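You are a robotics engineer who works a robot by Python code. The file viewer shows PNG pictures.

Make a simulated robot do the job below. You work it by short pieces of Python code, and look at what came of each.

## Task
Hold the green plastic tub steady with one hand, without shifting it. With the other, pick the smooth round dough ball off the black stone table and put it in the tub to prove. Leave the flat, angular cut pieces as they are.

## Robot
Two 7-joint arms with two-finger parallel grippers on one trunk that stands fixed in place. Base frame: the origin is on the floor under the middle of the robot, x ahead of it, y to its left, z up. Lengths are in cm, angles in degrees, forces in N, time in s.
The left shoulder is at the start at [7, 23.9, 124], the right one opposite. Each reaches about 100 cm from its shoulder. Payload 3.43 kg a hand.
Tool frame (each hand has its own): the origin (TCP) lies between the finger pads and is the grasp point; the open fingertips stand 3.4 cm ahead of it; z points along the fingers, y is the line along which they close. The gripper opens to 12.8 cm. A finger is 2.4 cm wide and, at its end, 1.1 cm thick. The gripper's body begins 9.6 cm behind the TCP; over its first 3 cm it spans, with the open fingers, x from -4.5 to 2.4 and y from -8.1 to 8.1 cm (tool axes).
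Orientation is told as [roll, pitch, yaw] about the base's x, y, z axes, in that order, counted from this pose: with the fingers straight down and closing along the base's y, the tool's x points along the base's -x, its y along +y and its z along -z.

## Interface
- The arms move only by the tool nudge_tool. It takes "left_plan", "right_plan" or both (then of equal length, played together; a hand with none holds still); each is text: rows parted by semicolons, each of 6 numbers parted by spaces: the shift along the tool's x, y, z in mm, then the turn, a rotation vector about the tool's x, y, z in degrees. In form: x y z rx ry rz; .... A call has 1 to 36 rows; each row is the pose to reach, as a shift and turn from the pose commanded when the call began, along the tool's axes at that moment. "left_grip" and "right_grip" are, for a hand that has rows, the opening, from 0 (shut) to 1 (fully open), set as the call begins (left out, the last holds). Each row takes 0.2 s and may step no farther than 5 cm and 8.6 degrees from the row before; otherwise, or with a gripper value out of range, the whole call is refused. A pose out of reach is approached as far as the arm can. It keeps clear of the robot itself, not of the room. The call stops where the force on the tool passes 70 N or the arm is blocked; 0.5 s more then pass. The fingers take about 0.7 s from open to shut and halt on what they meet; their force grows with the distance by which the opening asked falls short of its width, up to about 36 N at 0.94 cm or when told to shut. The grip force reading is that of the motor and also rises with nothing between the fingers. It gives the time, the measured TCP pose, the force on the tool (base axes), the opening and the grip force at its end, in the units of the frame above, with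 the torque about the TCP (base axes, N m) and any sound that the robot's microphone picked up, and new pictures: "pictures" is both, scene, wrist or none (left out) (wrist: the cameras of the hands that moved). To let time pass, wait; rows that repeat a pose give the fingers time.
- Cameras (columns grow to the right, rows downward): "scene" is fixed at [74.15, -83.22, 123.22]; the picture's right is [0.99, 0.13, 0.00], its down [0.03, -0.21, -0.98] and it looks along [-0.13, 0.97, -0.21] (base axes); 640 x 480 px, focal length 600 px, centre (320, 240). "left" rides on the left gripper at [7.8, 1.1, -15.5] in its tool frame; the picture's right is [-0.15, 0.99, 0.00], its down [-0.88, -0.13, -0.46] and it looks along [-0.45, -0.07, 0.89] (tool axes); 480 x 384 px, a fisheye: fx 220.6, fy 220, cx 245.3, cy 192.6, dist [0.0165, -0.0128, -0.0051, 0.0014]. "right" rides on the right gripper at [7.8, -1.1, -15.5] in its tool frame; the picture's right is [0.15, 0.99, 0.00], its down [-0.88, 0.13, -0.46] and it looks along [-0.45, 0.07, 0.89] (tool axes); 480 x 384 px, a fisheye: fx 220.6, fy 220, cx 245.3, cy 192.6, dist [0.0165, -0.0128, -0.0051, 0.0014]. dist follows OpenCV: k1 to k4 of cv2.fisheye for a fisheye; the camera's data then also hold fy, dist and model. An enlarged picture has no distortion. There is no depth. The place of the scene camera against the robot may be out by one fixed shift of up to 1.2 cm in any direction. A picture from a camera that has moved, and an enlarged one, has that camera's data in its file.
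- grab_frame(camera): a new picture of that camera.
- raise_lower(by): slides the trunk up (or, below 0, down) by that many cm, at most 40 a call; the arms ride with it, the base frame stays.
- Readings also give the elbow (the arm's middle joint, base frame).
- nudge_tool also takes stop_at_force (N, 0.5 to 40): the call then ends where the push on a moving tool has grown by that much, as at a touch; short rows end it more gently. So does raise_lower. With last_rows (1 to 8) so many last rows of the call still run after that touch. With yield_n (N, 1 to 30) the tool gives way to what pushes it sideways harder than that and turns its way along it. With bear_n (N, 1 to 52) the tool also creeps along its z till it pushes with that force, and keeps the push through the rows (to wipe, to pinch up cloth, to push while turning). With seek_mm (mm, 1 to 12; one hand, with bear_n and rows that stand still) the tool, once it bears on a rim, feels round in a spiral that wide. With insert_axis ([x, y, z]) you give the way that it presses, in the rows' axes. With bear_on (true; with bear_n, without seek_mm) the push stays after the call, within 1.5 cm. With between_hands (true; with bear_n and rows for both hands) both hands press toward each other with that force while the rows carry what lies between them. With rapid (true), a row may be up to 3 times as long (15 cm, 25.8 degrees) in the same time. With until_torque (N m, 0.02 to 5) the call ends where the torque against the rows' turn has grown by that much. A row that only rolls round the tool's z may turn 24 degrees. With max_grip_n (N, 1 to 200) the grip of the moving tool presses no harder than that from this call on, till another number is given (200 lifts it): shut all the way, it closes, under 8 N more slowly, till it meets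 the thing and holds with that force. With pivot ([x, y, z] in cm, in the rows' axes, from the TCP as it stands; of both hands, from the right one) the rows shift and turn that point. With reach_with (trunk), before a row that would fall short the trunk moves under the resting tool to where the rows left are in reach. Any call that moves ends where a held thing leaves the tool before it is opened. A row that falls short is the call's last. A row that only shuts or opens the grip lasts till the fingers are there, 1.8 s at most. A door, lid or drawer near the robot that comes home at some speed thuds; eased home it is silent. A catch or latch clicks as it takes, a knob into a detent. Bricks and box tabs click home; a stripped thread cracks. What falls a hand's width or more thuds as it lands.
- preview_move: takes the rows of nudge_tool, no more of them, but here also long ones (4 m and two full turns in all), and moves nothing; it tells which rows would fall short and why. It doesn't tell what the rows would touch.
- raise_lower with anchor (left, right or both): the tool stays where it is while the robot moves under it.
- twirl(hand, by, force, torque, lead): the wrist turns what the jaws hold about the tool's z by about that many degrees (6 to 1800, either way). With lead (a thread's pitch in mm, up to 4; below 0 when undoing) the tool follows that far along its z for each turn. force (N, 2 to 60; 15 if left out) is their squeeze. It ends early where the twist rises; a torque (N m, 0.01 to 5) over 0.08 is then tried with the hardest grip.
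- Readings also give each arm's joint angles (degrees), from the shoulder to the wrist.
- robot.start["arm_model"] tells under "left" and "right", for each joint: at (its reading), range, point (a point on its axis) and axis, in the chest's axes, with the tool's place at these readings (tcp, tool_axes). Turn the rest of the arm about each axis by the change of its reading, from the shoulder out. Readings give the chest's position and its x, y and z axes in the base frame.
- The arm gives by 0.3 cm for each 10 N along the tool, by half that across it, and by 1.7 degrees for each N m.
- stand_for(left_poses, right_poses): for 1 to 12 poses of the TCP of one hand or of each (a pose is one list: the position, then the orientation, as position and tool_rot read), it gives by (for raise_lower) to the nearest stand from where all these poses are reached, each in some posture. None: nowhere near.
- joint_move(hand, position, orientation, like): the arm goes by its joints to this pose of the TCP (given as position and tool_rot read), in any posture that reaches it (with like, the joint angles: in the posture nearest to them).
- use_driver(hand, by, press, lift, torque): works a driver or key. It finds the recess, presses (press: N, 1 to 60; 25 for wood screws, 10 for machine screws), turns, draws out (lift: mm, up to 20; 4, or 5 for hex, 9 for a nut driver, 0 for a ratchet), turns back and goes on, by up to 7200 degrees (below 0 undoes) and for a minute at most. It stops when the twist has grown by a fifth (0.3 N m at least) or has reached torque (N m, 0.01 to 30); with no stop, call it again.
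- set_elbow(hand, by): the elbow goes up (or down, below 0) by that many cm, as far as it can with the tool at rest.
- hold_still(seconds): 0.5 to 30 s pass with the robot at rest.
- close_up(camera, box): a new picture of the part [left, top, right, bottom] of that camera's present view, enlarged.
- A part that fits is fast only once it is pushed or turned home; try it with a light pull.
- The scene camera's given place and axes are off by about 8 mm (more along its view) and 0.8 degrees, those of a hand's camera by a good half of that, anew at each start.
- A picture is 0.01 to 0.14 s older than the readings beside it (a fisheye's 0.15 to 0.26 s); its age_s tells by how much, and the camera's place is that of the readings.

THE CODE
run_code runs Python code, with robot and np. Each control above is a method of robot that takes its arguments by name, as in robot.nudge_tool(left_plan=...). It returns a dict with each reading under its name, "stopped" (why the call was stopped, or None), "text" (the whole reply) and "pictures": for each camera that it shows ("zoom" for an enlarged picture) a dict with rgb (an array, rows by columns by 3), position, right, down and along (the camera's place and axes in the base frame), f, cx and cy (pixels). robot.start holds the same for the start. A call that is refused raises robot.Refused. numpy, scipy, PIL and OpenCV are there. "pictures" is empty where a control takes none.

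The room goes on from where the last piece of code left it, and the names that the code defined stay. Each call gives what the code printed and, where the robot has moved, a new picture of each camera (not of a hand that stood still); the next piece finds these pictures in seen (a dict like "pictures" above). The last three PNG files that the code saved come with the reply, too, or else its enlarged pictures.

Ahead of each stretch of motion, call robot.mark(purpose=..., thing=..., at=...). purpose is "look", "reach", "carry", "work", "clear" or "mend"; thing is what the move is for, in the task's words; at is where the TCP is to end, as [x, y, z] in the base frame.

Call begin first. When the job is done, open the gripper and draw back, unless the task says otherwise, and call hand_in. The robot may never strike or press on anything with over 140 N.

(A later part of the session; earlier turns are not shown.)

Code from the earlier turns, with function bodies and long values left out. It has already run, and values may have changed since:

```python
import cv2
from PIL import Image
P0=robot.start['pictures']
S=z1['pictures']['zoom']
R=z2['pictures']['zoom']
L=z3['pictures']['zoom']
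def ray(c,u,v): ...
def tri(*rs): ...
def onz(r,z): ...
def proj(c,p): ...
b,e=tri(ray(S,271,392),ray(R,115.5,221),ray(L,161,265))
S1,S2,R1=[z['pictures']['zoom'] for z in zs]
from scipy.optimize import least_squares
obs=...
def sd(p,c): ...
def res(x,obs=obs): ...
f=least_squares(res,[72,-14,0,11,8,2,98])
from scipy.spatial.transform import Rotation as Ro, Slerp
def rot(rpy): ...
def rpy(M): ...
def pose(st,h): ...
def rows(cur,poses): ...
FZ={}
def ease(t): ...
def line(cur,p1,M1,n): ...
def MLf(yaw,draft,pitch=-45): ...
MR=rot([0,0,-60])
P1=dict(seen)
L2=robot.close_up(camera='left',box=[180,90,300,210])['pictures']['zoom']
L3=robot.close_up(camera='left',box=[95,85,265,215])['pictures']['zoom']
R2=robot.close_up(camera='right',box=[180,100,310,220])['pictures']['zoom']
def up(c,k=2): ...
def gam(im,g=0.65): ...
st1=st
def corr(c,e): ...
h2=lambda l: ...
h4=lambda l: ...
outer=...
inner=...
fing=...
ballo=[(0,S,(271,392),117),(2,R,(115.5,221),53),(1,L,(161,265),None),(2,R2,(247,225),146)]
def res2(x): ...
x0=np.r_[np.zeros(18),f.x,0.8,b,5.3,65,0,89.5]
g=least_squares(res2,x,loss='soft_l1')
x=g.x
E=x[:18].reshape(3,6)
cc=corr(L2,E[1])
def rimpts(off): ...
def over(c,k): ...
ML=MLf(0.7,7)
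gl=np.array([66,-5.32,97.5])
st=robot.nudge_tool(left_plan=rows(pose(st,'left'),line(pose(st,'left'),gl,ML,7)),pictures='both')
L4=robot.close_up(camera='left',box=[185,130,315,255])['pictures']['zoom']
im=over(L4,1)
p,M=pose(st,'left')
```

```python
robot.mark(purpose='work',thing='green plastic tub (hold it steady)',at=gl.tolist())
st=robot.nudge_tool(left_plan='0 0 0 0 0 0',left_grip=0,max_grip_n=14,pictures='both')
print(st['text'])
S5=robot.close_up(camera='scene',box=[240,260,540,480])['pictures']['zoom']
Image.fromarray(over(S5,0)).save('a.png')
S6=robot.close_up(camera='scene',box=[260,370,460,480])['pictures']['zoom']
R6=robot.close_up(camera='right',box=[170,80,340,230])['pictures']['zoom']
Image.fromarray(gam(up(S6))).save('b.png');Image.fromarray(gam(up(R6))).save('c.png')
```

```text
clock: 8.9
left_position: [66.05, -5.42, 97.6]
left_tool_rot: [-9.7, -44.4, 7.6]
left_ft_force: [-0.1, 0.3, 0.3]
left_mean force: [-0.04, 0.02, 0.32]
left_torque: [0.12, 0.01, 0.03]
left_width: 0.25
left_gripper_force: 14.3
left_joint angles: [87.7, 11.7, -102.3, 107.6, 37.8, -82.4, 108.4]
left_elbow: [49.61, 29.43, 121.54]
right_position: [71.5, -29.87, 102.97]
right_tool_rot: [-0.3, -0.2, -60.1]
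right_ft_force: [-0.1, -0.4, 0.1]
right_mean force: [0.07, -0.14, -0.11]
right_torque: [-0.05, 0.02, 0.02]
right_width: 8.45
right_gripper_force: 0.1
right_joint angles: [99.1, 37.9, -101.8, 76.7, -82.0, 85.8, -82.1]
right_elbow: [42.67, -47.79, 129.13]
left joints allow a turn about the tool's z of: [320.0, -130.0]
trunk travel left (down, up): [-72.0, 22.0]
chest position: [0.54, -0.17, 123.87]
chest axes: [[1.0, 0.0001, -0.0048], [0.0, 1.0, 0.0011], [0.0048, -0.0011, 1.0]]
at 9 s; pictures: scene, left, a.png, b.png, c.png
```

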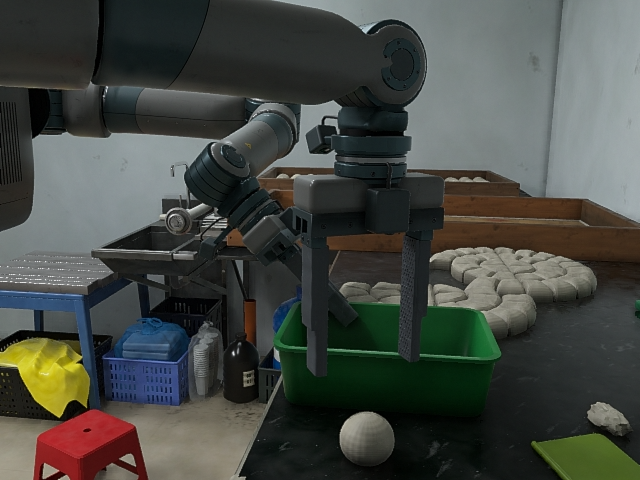

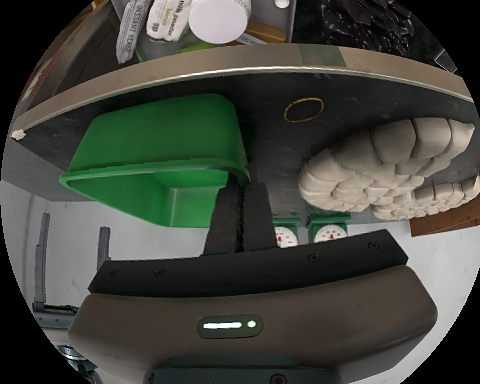

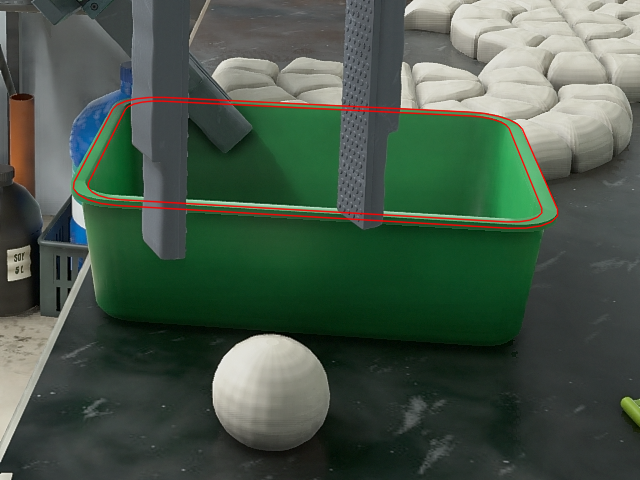

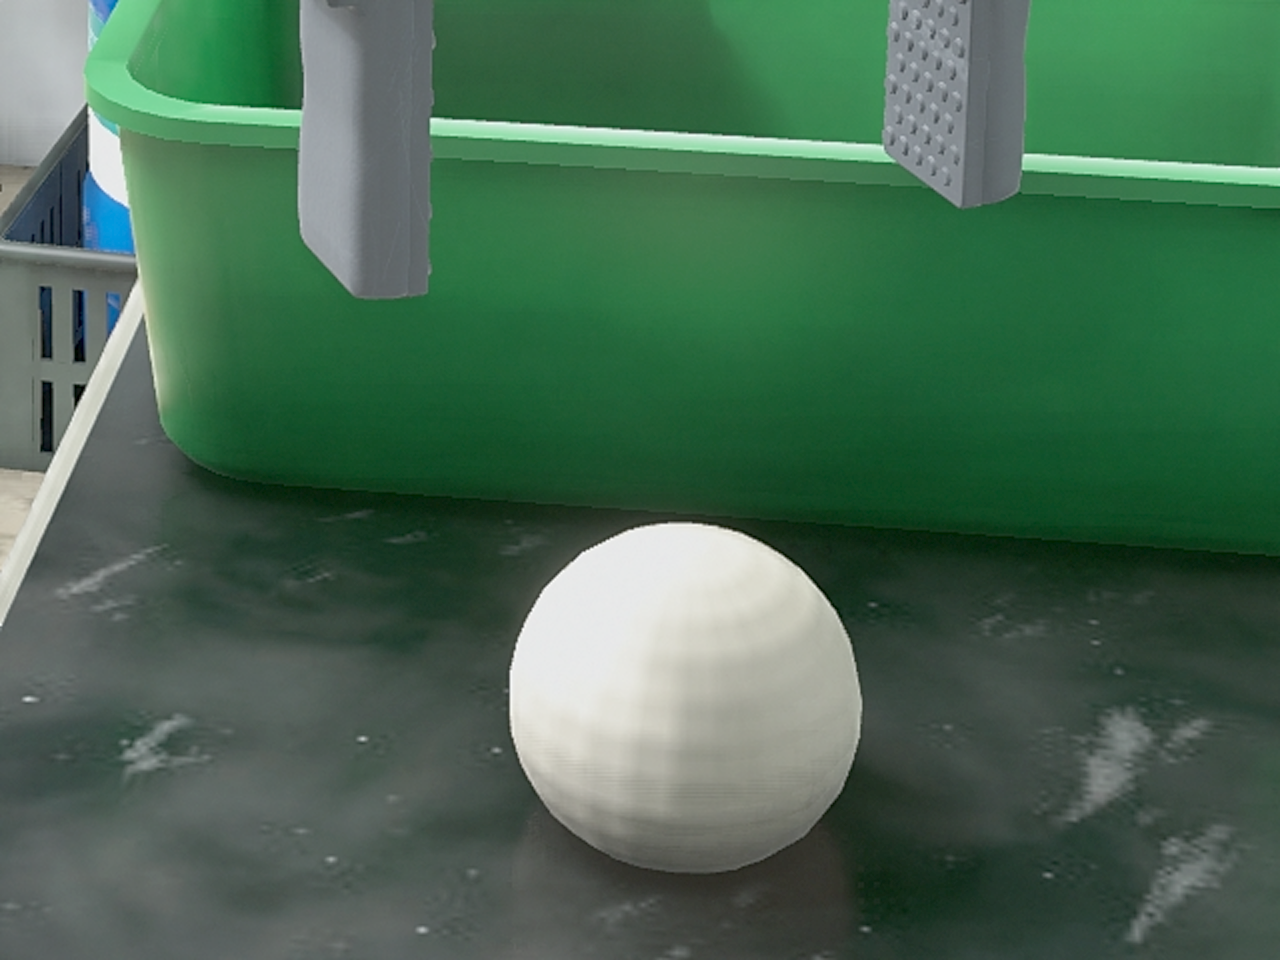

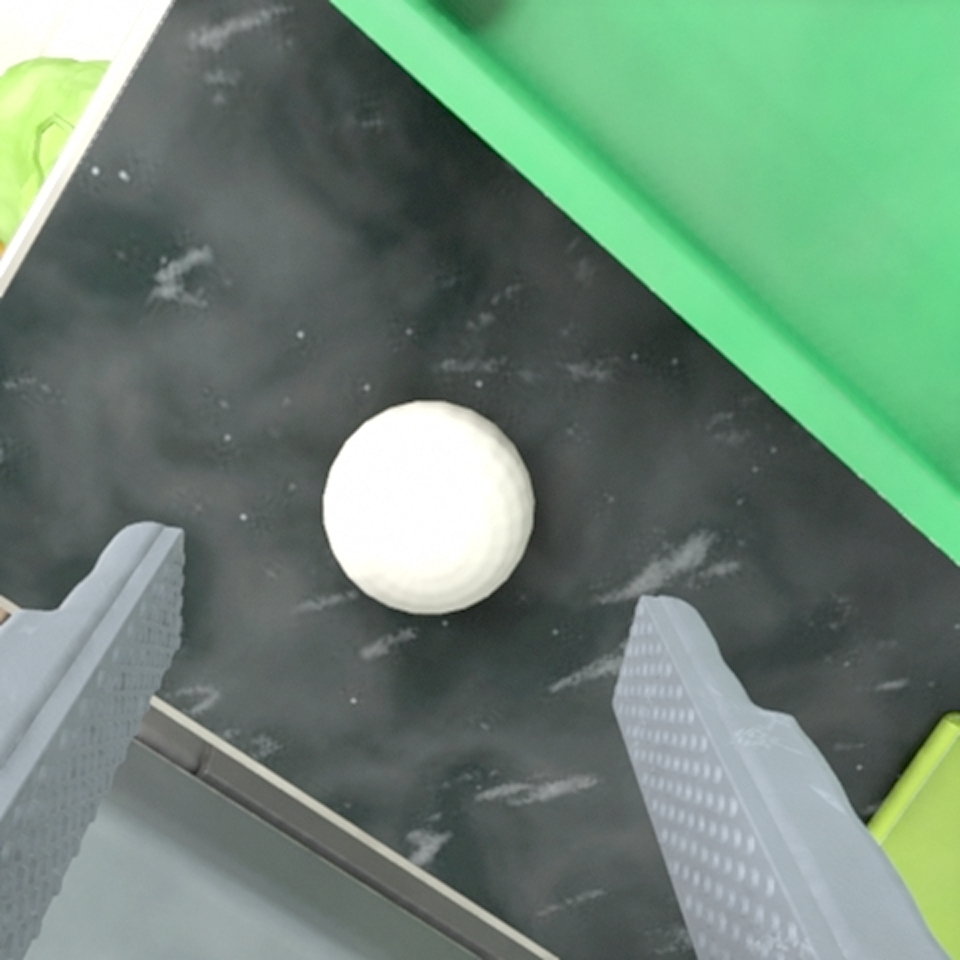

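```python
cs,cr=corr(S6,E[0]),corr(R6,E[2])
for a,b_ in[((362,739),(301,334)),((331,859),(227,437)),((422,930),(243,517)),((1047,875),(556,632)),((497,750),(366,387)),((686,697),(429,507))]:
    print(tri(ray(cs,*h2([a])[0]),ray(cr,*h2([b_])[0])))
p,M=pose(st,'right')
for q in[(-1.15,-4.225,3.4),(-1.15,4.225,3.4),(1.15,4.225,3.4)]: print(p+M@q,proj(cs,p+M@q)*2,proj(cr,p+M@q)*2)
print(tri(ray(cs,*h2([(884,150)])[0]),ray(cr,*h2([(640,597)])[0])),tri(ray(cs,*h2([(960,207)])[0]),ray(cr,*h2([(612,705)])[0])))
```

```text
(array([ 66.91, -28.66,  90.12]), [0.14, 0.14])
(array([ 66.9 , -31.97,  90.11]), [0.13, 0.13])
(array([ 68.45, -33.51,  90.1 ]), [0.12, 0.12])
(array([ 77.41, -30.78,  90.14]), [0.08, 0.08])
(array([ 69.01, -28.68,  90.14]), [0.1, 0.1])
(array([ 71.93, -29.72,  91.93]), [0.06, 0.06])
[ 68.4  -32.99  99.6 ] [439.59 303.53] [177.7  645.58]
[ 75.73 -28.78  99.55] [961.84 218.33] [609.83 701.56]
[ 74.58 -26.79  99.54] [885.2  161.44] [637.75 593.43]
(array([ 74.56, -26.78,  99.73]), [0.01, 0.01]) (array([ 75.7 , -28.76,  99.73]), [0.01, 0.01])
at 9 s; pictures: none, as the robot has not moved
```

```python
gr=np.array([71.9,-29.78,94.05])
robot.mark(purpose='reach',thing='smooth round dough ball',at=gr.tolist())
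st=robot.nudge_tool(right_plan=rows(pose(st,'right'),line(pose(st,'right'),gr,MR,7)))
print(st['stopped'],st['right_position'],st['right_ft_force'])
if st['stopped'] is None and np.linalg.norm(st['right_ft_force'])<3 and np.linalg.norm(np.array(st['right_position'])-gr)<0.5:
    st=robot.nudge_tool(right_plan='0 0 0 0 0 0',right_grip=0,max_grip_n=6,pictures='both')
print(st['text'])
```

```text
None [72.01, -29.75, 94.08] [-0.2, 0.2, -1.1]
clock: 14.3
left_position: [66.04, -5.43, 97.6]
left_tool_rot: [-9.7, -44.4, 7.7]
left_ft_force: [-0.3, -0.8, 0.9]
left_mean force: [-0.03, 0.28, 0.5]
left_torque: [0.13, 0.01, 0.04]
left_width: 0.26
left_gripper_force: 15.5
left_joint angles: [87.6, 11.7, -102.3, 107.6, 37.8, -82.4, 108.4]
left_elbow: [49.61, 29.43, 121.54]
right_position: [72.05, -29.77, 94.07]
right_tool_rot: [0.0, 0.2, -60.1]
right_ft_force: [0.2, -0.2, 0.9]
right_mean force: [-0.04, -0.09, 0.14]
right_torque: [0.01, -0.01, -0.01]
right_width: 3.69
right_gripper_force: 4.1
right_joint angles: [91.5, 37.0, -102.5, 74.6, -85.6, 78.9, -82.9]
right_elbow: [43.23, -47.28, 124.32]
right joints allow a turn about the tool's z of: [260.0, -80.0]
trunk travel left (down, up): [-72.0, 22.0]
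chest position: [0.53, -0.18, 123.87]
chest axes: [[1.0, 0.0, -0.0047], [0.0, 1.0, 0.0011], [0.0047, -0.0011, 1.0]]
at 14 s; pictures: scene, right
```

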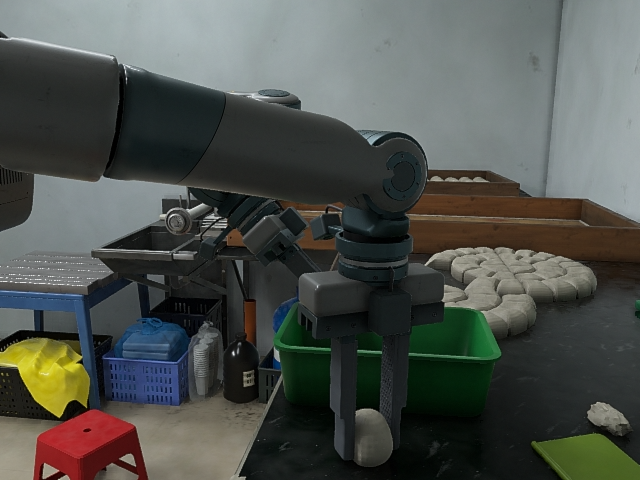

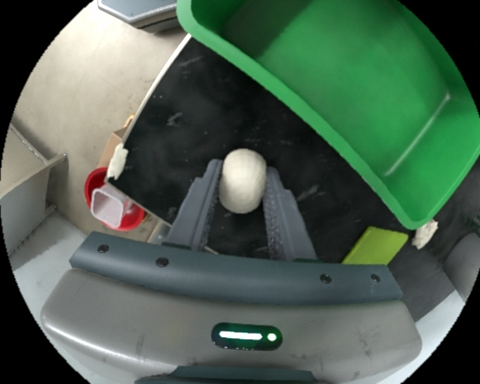

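```python
up1=np.array([72.2,-29.0,104.0])
robot.mark(purpose='carry',thing='smooth round dough ball',at=up1.tolist())
st=robot.nudge_tool(right_plan=rows(pose(st,'right'),line(pose(st,'right'),up1,MR,6)),right_grip=3.35/12.8,max_grip_n=2.5,pictures='both')
print(st['text'])
S7=robot.close_up(camera='scene',box=[290,290,450,410])['pictures']['zoom']
R7=robot.close_up(camera='right',box=[190,130,300,240])['pictures']['zoom']
```

```text
clock: 16.0
left_position: [66.05, -5.44, 97.6]
left_tool_rot: [-9.7, -44.4, 7.7]
left_ft_force: [0.2, -0.2, 1.3]
left_torque: [0.12, 0.06, 0.03]
left_width: 0.26
left_gripper_force: 14.6
left_joint angles: [87.6, 11.7, -102.3, 107.6, 37.7, -82.4, 108.5]
left_elbow: [49.61, 29.43, 121.54]
right_position: [72.25, -29.18, 103.97]
right_tool_rot: [-0.1, 0.0, -59.6]
right_ft_force: [-0.2, -0.6, -0.6]
right_torque: [0.03, -0.02, -0.01]
right_width: 3.6
right_gripper_force: 2.3
right_joint angles: [99.7, 36.3, -101.3, 74.6, -81.2, 86.7, -83.1]
right_elbow: [43.1, -46.7, 129.6]
right joints allow a turn about the tool's z of: [260.0, -80.0]
trunk travel left (down, up): [-72.0, 22.0]
chest position: [0.7, -0.1, 123.93]
chest axes: [[1.0, 0.0, -0.0048], [0.0, 1.0, 0.0011], [0.0048, -0.0011, 1.0]]
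at 16 s; pictures: scene, right, 033_zoom.png, 034_zoom.png
```

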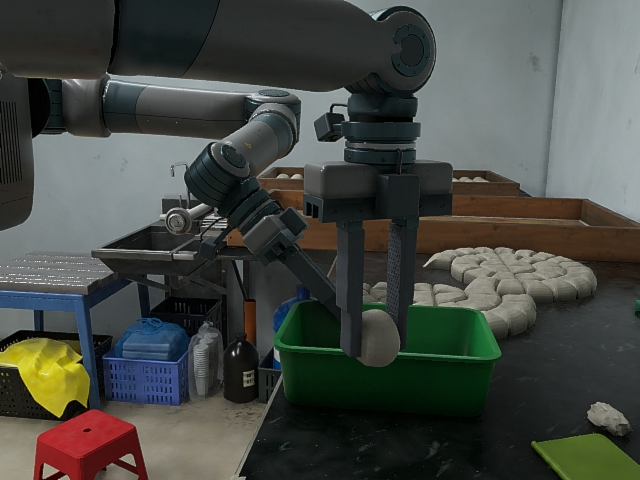

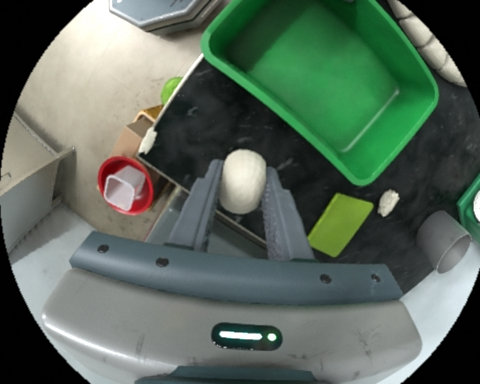

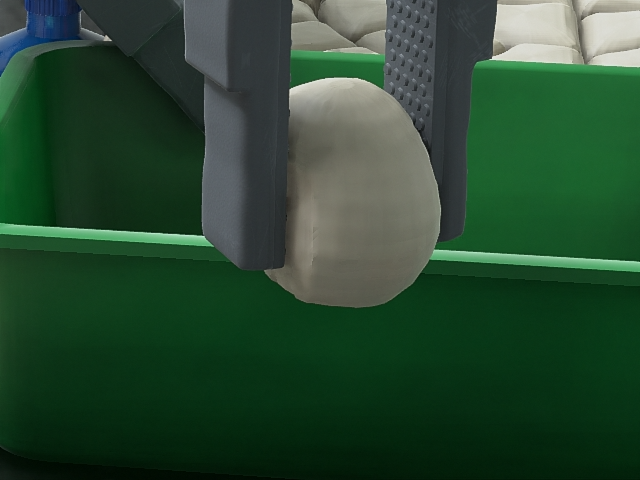

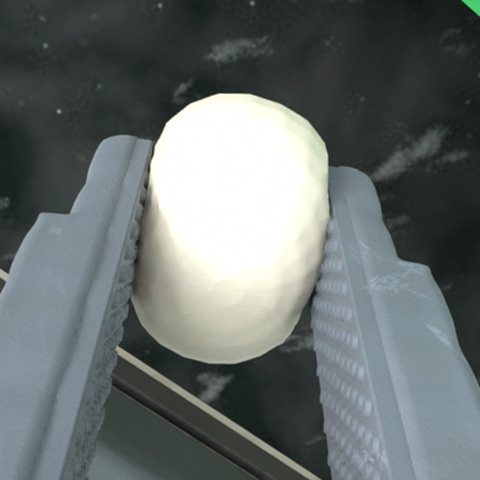

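```python
def bez(P,n):
    P=np.array(P,float);t=np.linspace(0,1,400)[:,None]
    C=(1-t)**3*P[0]+3*t*(1-t)**2*P[1]+3*t*t*(1-t)*P[2]+t**3*P[3]
    s=np.r_[0,np.cumsum(np.linalg.norm(np.diff(C,axis=0),axis=1))];s/=s[-1]
    return [np.array([np.interp(ease(i/n),s,C[:,k]) for k in range(3)]) for i in range(1,n+1)]
pl=np.array([74.8,-14.0,94.45])
pts=bez([st['right_position'],[74.3,-17,105.5],[74.8,-14,107],pl],13)
print(np.array(pts))
assert all(q[2]>103 or q[1]>-17.5 for q in pts)
rp=rows(pose(st,'right'),[(q,MR) for q in pts])
pv=robot.preview_move(right_plan=rp);print(pv['text'])
if 'every row is in reach' in pv['text']:
    robot.mark(purpose='carry',thing='smooth round dough ball',at=pl.tolist())
    st=robot.nudge_tool(right_plan=rp,pictures='both');print(st['text'])
    L8=robot.close_up(camera='left',box=[110,130,260,260])['pictures']['zoom']
    R8=robot.close_up(camera='right',box=[170,110,320,250])['pictures']['zoom']
```

```text
[[ 72.32 -28.79 104.02]
 [ 72.5  -27.71 104.16]
 [ 72.77 -26.07 104.38]
 [ 73.12 -23.99 104.65]
 [ 73.53 -21.59 104.9 ]
 [ 73.96 -18.98 104.94]
 [ 74.39 -16.45 104.18]
 [ 74.65 -14.89 102.11]
 [ 74.75 -14.3   99.74]
 [ 74.79 -14.08  97.63]
 [ 74.8  -14.02  95.95]
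 [ 74.8  -14.    94.85]
 [ 74.8  -14.    94.45]]
every row is in reach
clock: 18.9
left_position: [66.04, -5.42, 97.6]
left_tool_rot: [-9.7, -44.4, 7.6]
left_ft_force: [-1.0, -0.7, -0.3]
left_torque: [0.16, 0.03, 0.02]
left_width: 0.26
left_gripper_force: 14.5
left_joint angles: [87.6, 11.7, -102.3, 107.6, 37.7, -82.4, 108.4]
left_elbow: [49.61, 29.43, 121.54]
right_position: [74.89, -13.86, 94.95]
right_tool_rot: [0.3, 0.0, -60.2]
right_ft_force: [-1.2, 0.6, 0.8]
right_torque: [0.02, 0.02, 0.02]
right_width: 3.43
right_gripper_force: 0.8
right_joint angles: [91.8, 19.4, -102.7, 65.5, -83.8, 79.3, -74.5]
right_elbow: [48.35, -35.44, 124.59]
right joints allow a turn about the tool's z of: [250.0, -90.0]
trunk travel left (down, up): [-72.0, 22.0]
chest position: [0.61, 0.02, 123.86]
chest axes: [[1.0, 0.0, -0.005], [0.0, 1.0, 0.0006], [0.005, -0.0006, 1.0]]
stopped in row 13 (right hand): the held thing left the tool; the commanded pose is now the measured one
at 19 s; pictures: scene, right, 038_zoom.png, 039_zoom.png
```

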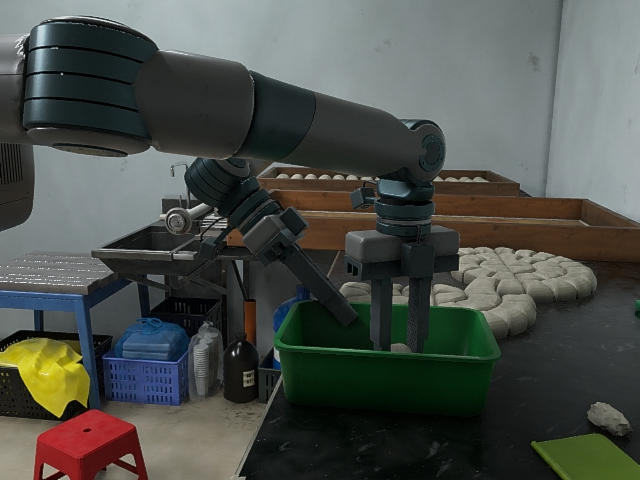

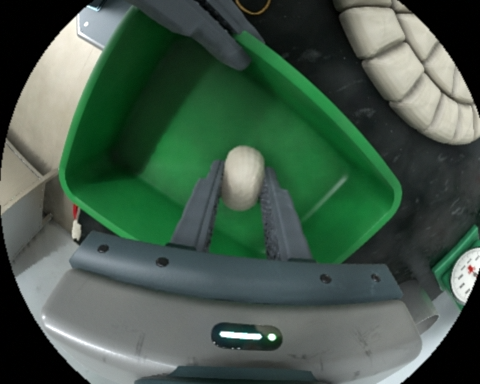

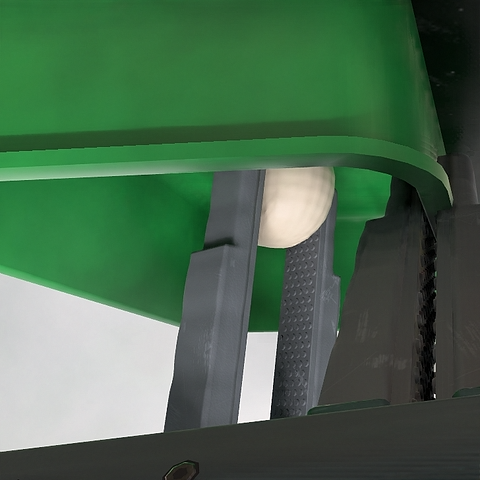

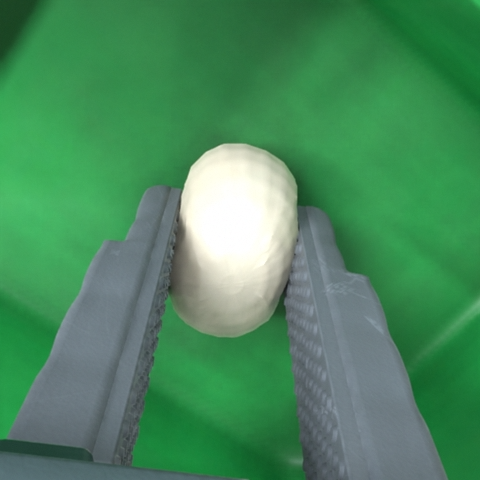

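```python
p,M=pose(st,'right')
end=np.array([70,-24,111.0])
pts=[p,p]+bez([p,p+[0,0,12],p+[0,-1,15],end],11)
print(np.array(pts))
robot.mark(purpose='clear',thing='smooth round dough ball',at=end.tolist())
st=robot.nudge_tool(right_plan=rows((p,M),[(q,M) for q in pts]),right_grip=0.6,max_grip_n=200,pictures='both');print(st['text'])
R9=robot.close_up(camera='right',box=[200,20,400,200])['pictures']['zoom']
S9=robot.close_up(camera='scene',box=[240,260,540,480])['pictures']['zoom']
```

```text
[[ 74.89 -13.86  94.95]
 [ 74.89 -13.86  94.95]
 [ 74.89 -13.86  95.49]
 [ 74.89 -13.87  96.96]
 [ 74.88 -13.93  99.16]
 [ 74.83 -14.1  101.87]
 [ 74.65 -14.61 104.85]
 [ 74.11 -15.87 107.65]
 [ 73.09 -18.03 109.48]
 [ 71.93 -20.32 110.35]
 [ 70.94 -22.24 110.76]
 [ 70.25 -23.53 110.94]
 [ 70.   -24.   111.  ]]
clock: 22.2
left_position: [66.04, -5.43, 97.6]
left_tool_rot: [-9.2, -44.6, 7.0]
left_ft_force: [-0.9, -0.1, 1.3]
left_torque: [0.13, 0.03, -0.01]
left_width: 0.26
left_gripper_force: 15.1
left_joint angles: [87.7, 11.6, -102.4, 107.5, 37.9, -82.5, 108.2]
left_elbow: [49.52, 29.3, 121.45]
right_position: [70.03, -24.02, 111.04]
right_tool_rot: [0.3, 0.1, -60.2]
right_ft_force: [-0.2, -0.1, -0.3]
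right_torque: [0.01, -0.05, 0.01]
right_width: 7.69
right_gripper_force: 0.1
right_joint angles: [105.3, 34.3, -99.4, 79.7, -77.9, 91.2, -75.3]
right_elbow: [42.99, -45.21, 133.39]
right joints allow a turn about the tool's z of: [260.0, -90.0]
trunk travel left (down, up): [-72.0, 22.0]
chest position: [0.58, -0.02, 123.88]
chest axes: [[1.0, 0.0, -0.0048], [0.0, 1.0, 0.001], [0.0048, -0.001, 1.0]]
at 22 s; pictures: scene, right, 042_zoom.png, 043_zoom.png
```

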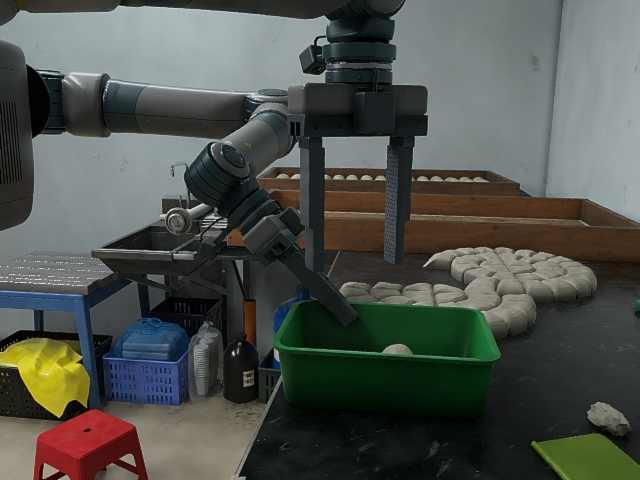

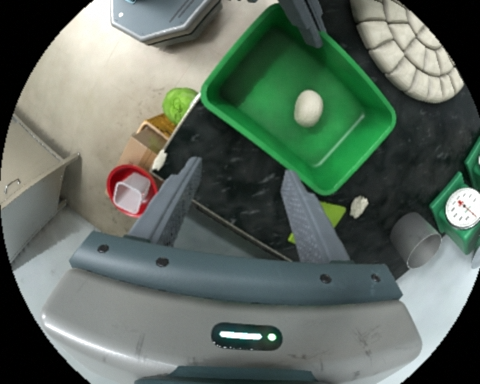

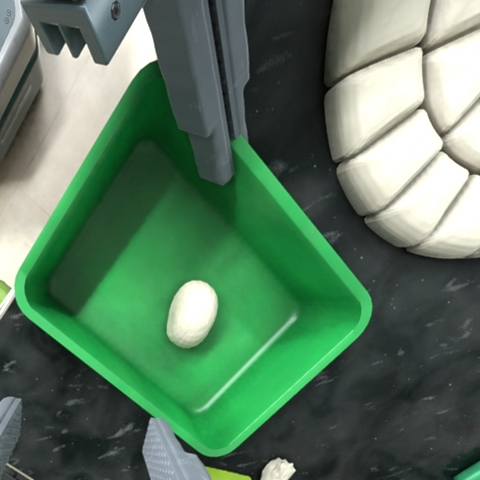

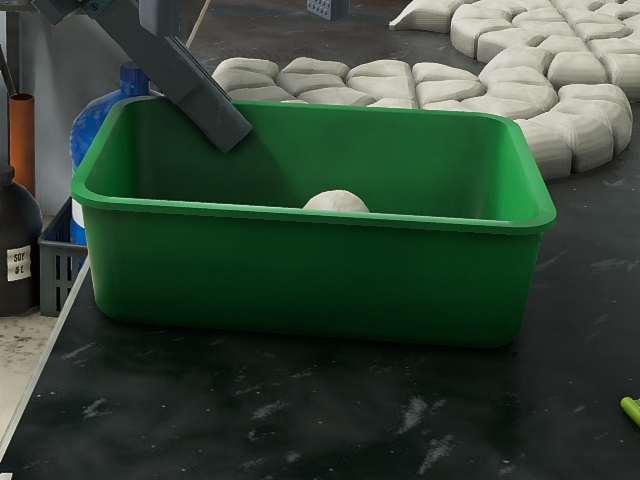

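```python
R10=robot.close_up(camera='right',box=[280,80,340,136])['pictures']['zoom']
im=R10['rgb'].astype(int);m=((im[...,0]>120)&(im[...,0]>0.8*im[...,1])).astype(np.uint8)
cn=max(cv2.findContours(m,cv2.RETR_EXTERNAL,cv2.CHAIN_APPROX_NONE)[0],key=cv2.contourArea)[:,0]
cr=corr(R10,E[2]);c0=onz(ray(cr,*cn.mean(0)),92.6);d0=c0-cr['position'];D=np.linalg.norm(d0);d0/=D
e1=np.cross(d0,[0,0,1]);e1/=np.linalg.norm(e1);e2=np.cross(d0,e1)
q=np.array([ray(cr,*uv)[1] for uv in cn]);q=q/(q@d0)[:,None]*D
print(c0,cv2.minAreaRect(np.float32(np.c_[q@e1,q@e2])))
Image.fromarray(over(S9,0)).save('a.png');Image.fromarray(R10['rgb']).save('b.png')
```

```text
[ 74.82 -13.85  92.6 ] ((0.08474326133728027, -0.03145337104797363), (4.254333019256592, 5.7773237228393555), 84.98857116699219)
at 22 s; pictures: a.png, b.png
```

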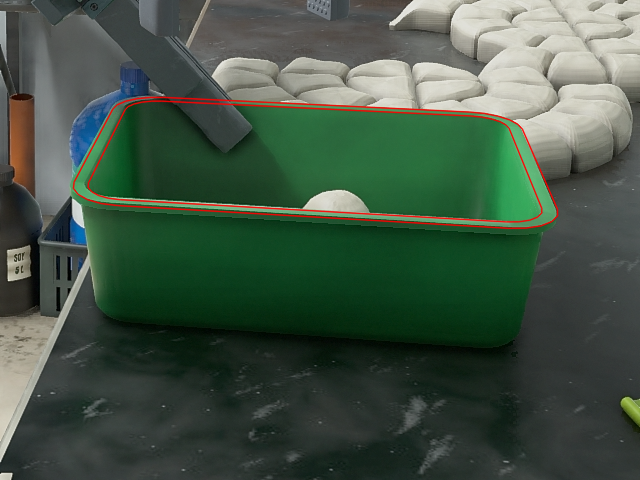

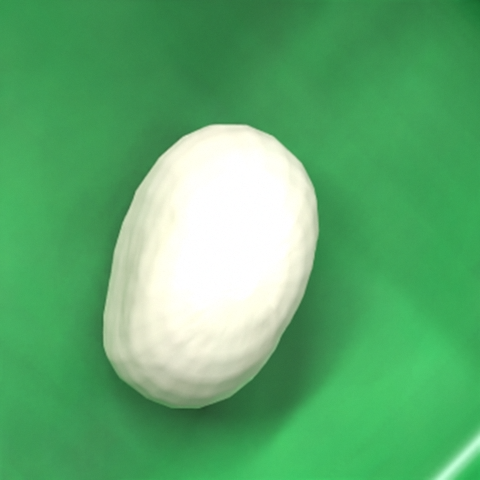

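```python
p,M=pose(st,'left');end=p-15*M[:,2]
robot.mark(purpose='clear',thing='green plastic tub',at=end.tolist())
st=robot.nudge_tool(left_plan=rows((p,M),[(p,M)]*3+line((p,M),end,M,9)),left_grip=0.5,pictures='both');print(st['text'])
S11=robot.close_up(camera='scene',box=[240,260,540,480])['pictures']['zoom']
Image.fromarray(over(S11,0)).save('a.png')
Image.fromarray(robot.close_up(camera='right',box=[200,20,400,200])['pictures']['zoom']['rgb']).save('b.png')
Image.fromarray(np.clip(np.abs(st['pictures']['scene']['rgb'].astype(int)-P0['scene']['rgb'])*3,0,255).astype(np.uint8)).save('c.png')
```

```text
clock: 25.6
left_position: [55.65, -4.3, 108.19]
left_tool_rot: [-9.4, -44.3, 7.2]
left_ft_force: [0.2, -0.7, -0.3]
left_torque: [0.01, 0.0, 0.04]
left_width: 6.34
left_gripper_force: 0.1
left_joint angles: [96.4, 11.7, -94.1, 126.7, 50.2, -98.8, 116.9]
left_elbow: [49.17, 29.23, 128.35]
right_position: [70.03, -24.05, 111.01]
right_tool_rot: [0.2, 0.1, -60.2]
right_ft_force: [1.1, -0.3, 0.2]
right_torque: [-0.03, 0.0, -0.01]
right_width: 7.69
right_gripper_force: 0.0
right_joint angles: [105.3, 34.2, -99.4, 79.6, -77.8, 91.3, -75.4]
right_elbow: [42.98, -45.45, 133.02]
left joints allow a turn about the tool's z of: [250.0, -70.0]
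trunk travel left (down, up): [-72.0, 22.0]
chest position: [0.52, -0.13, 123.79]
chest axes: [[1.0, 0.0, -0.0046], [0.0, 1.0, 0.001], [0.0046, -0.001, 1.0]]
at 26 s; pictures: scene, left, a.png, b.png, c.png
```

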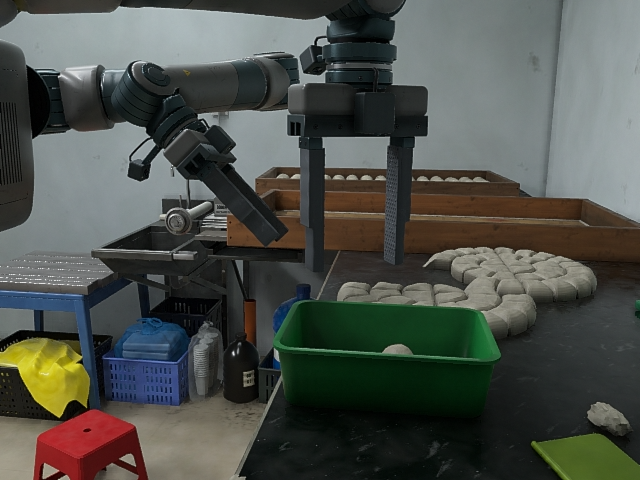

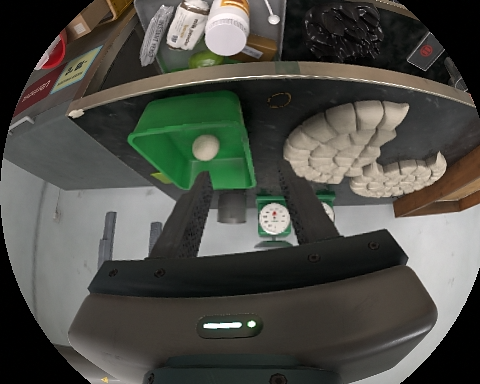

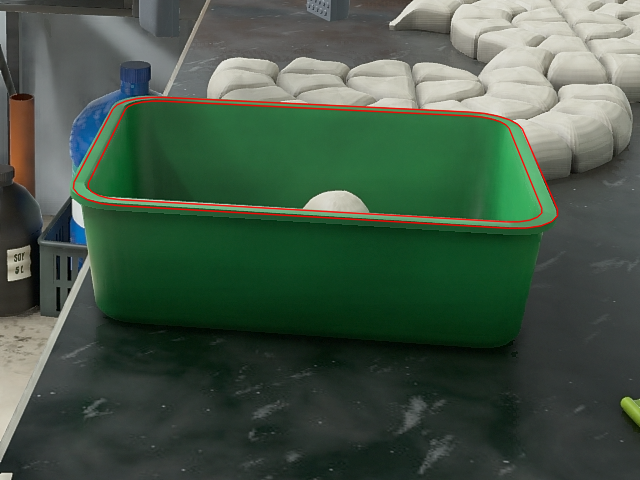

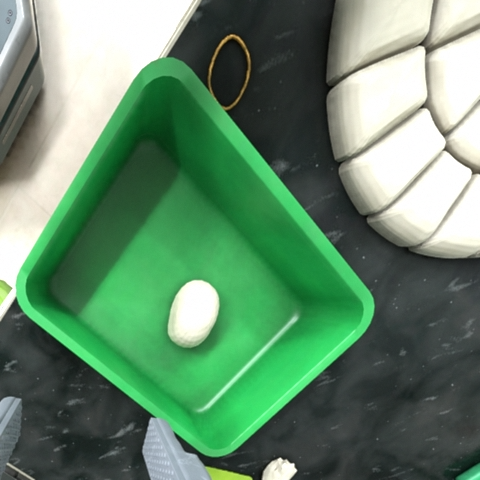

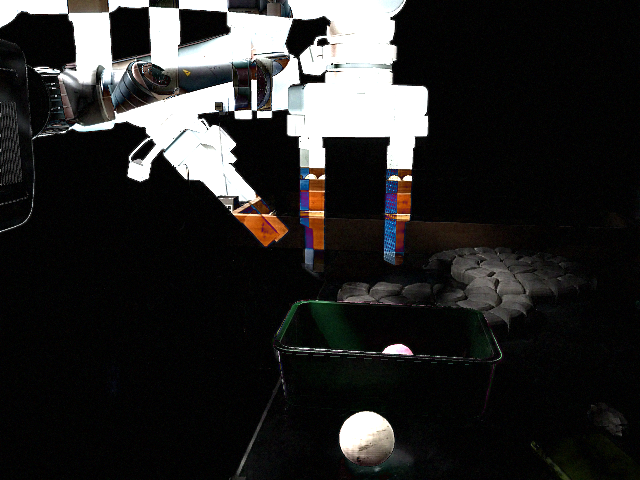

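Request:
hand_in()

```text
Handed in.
```

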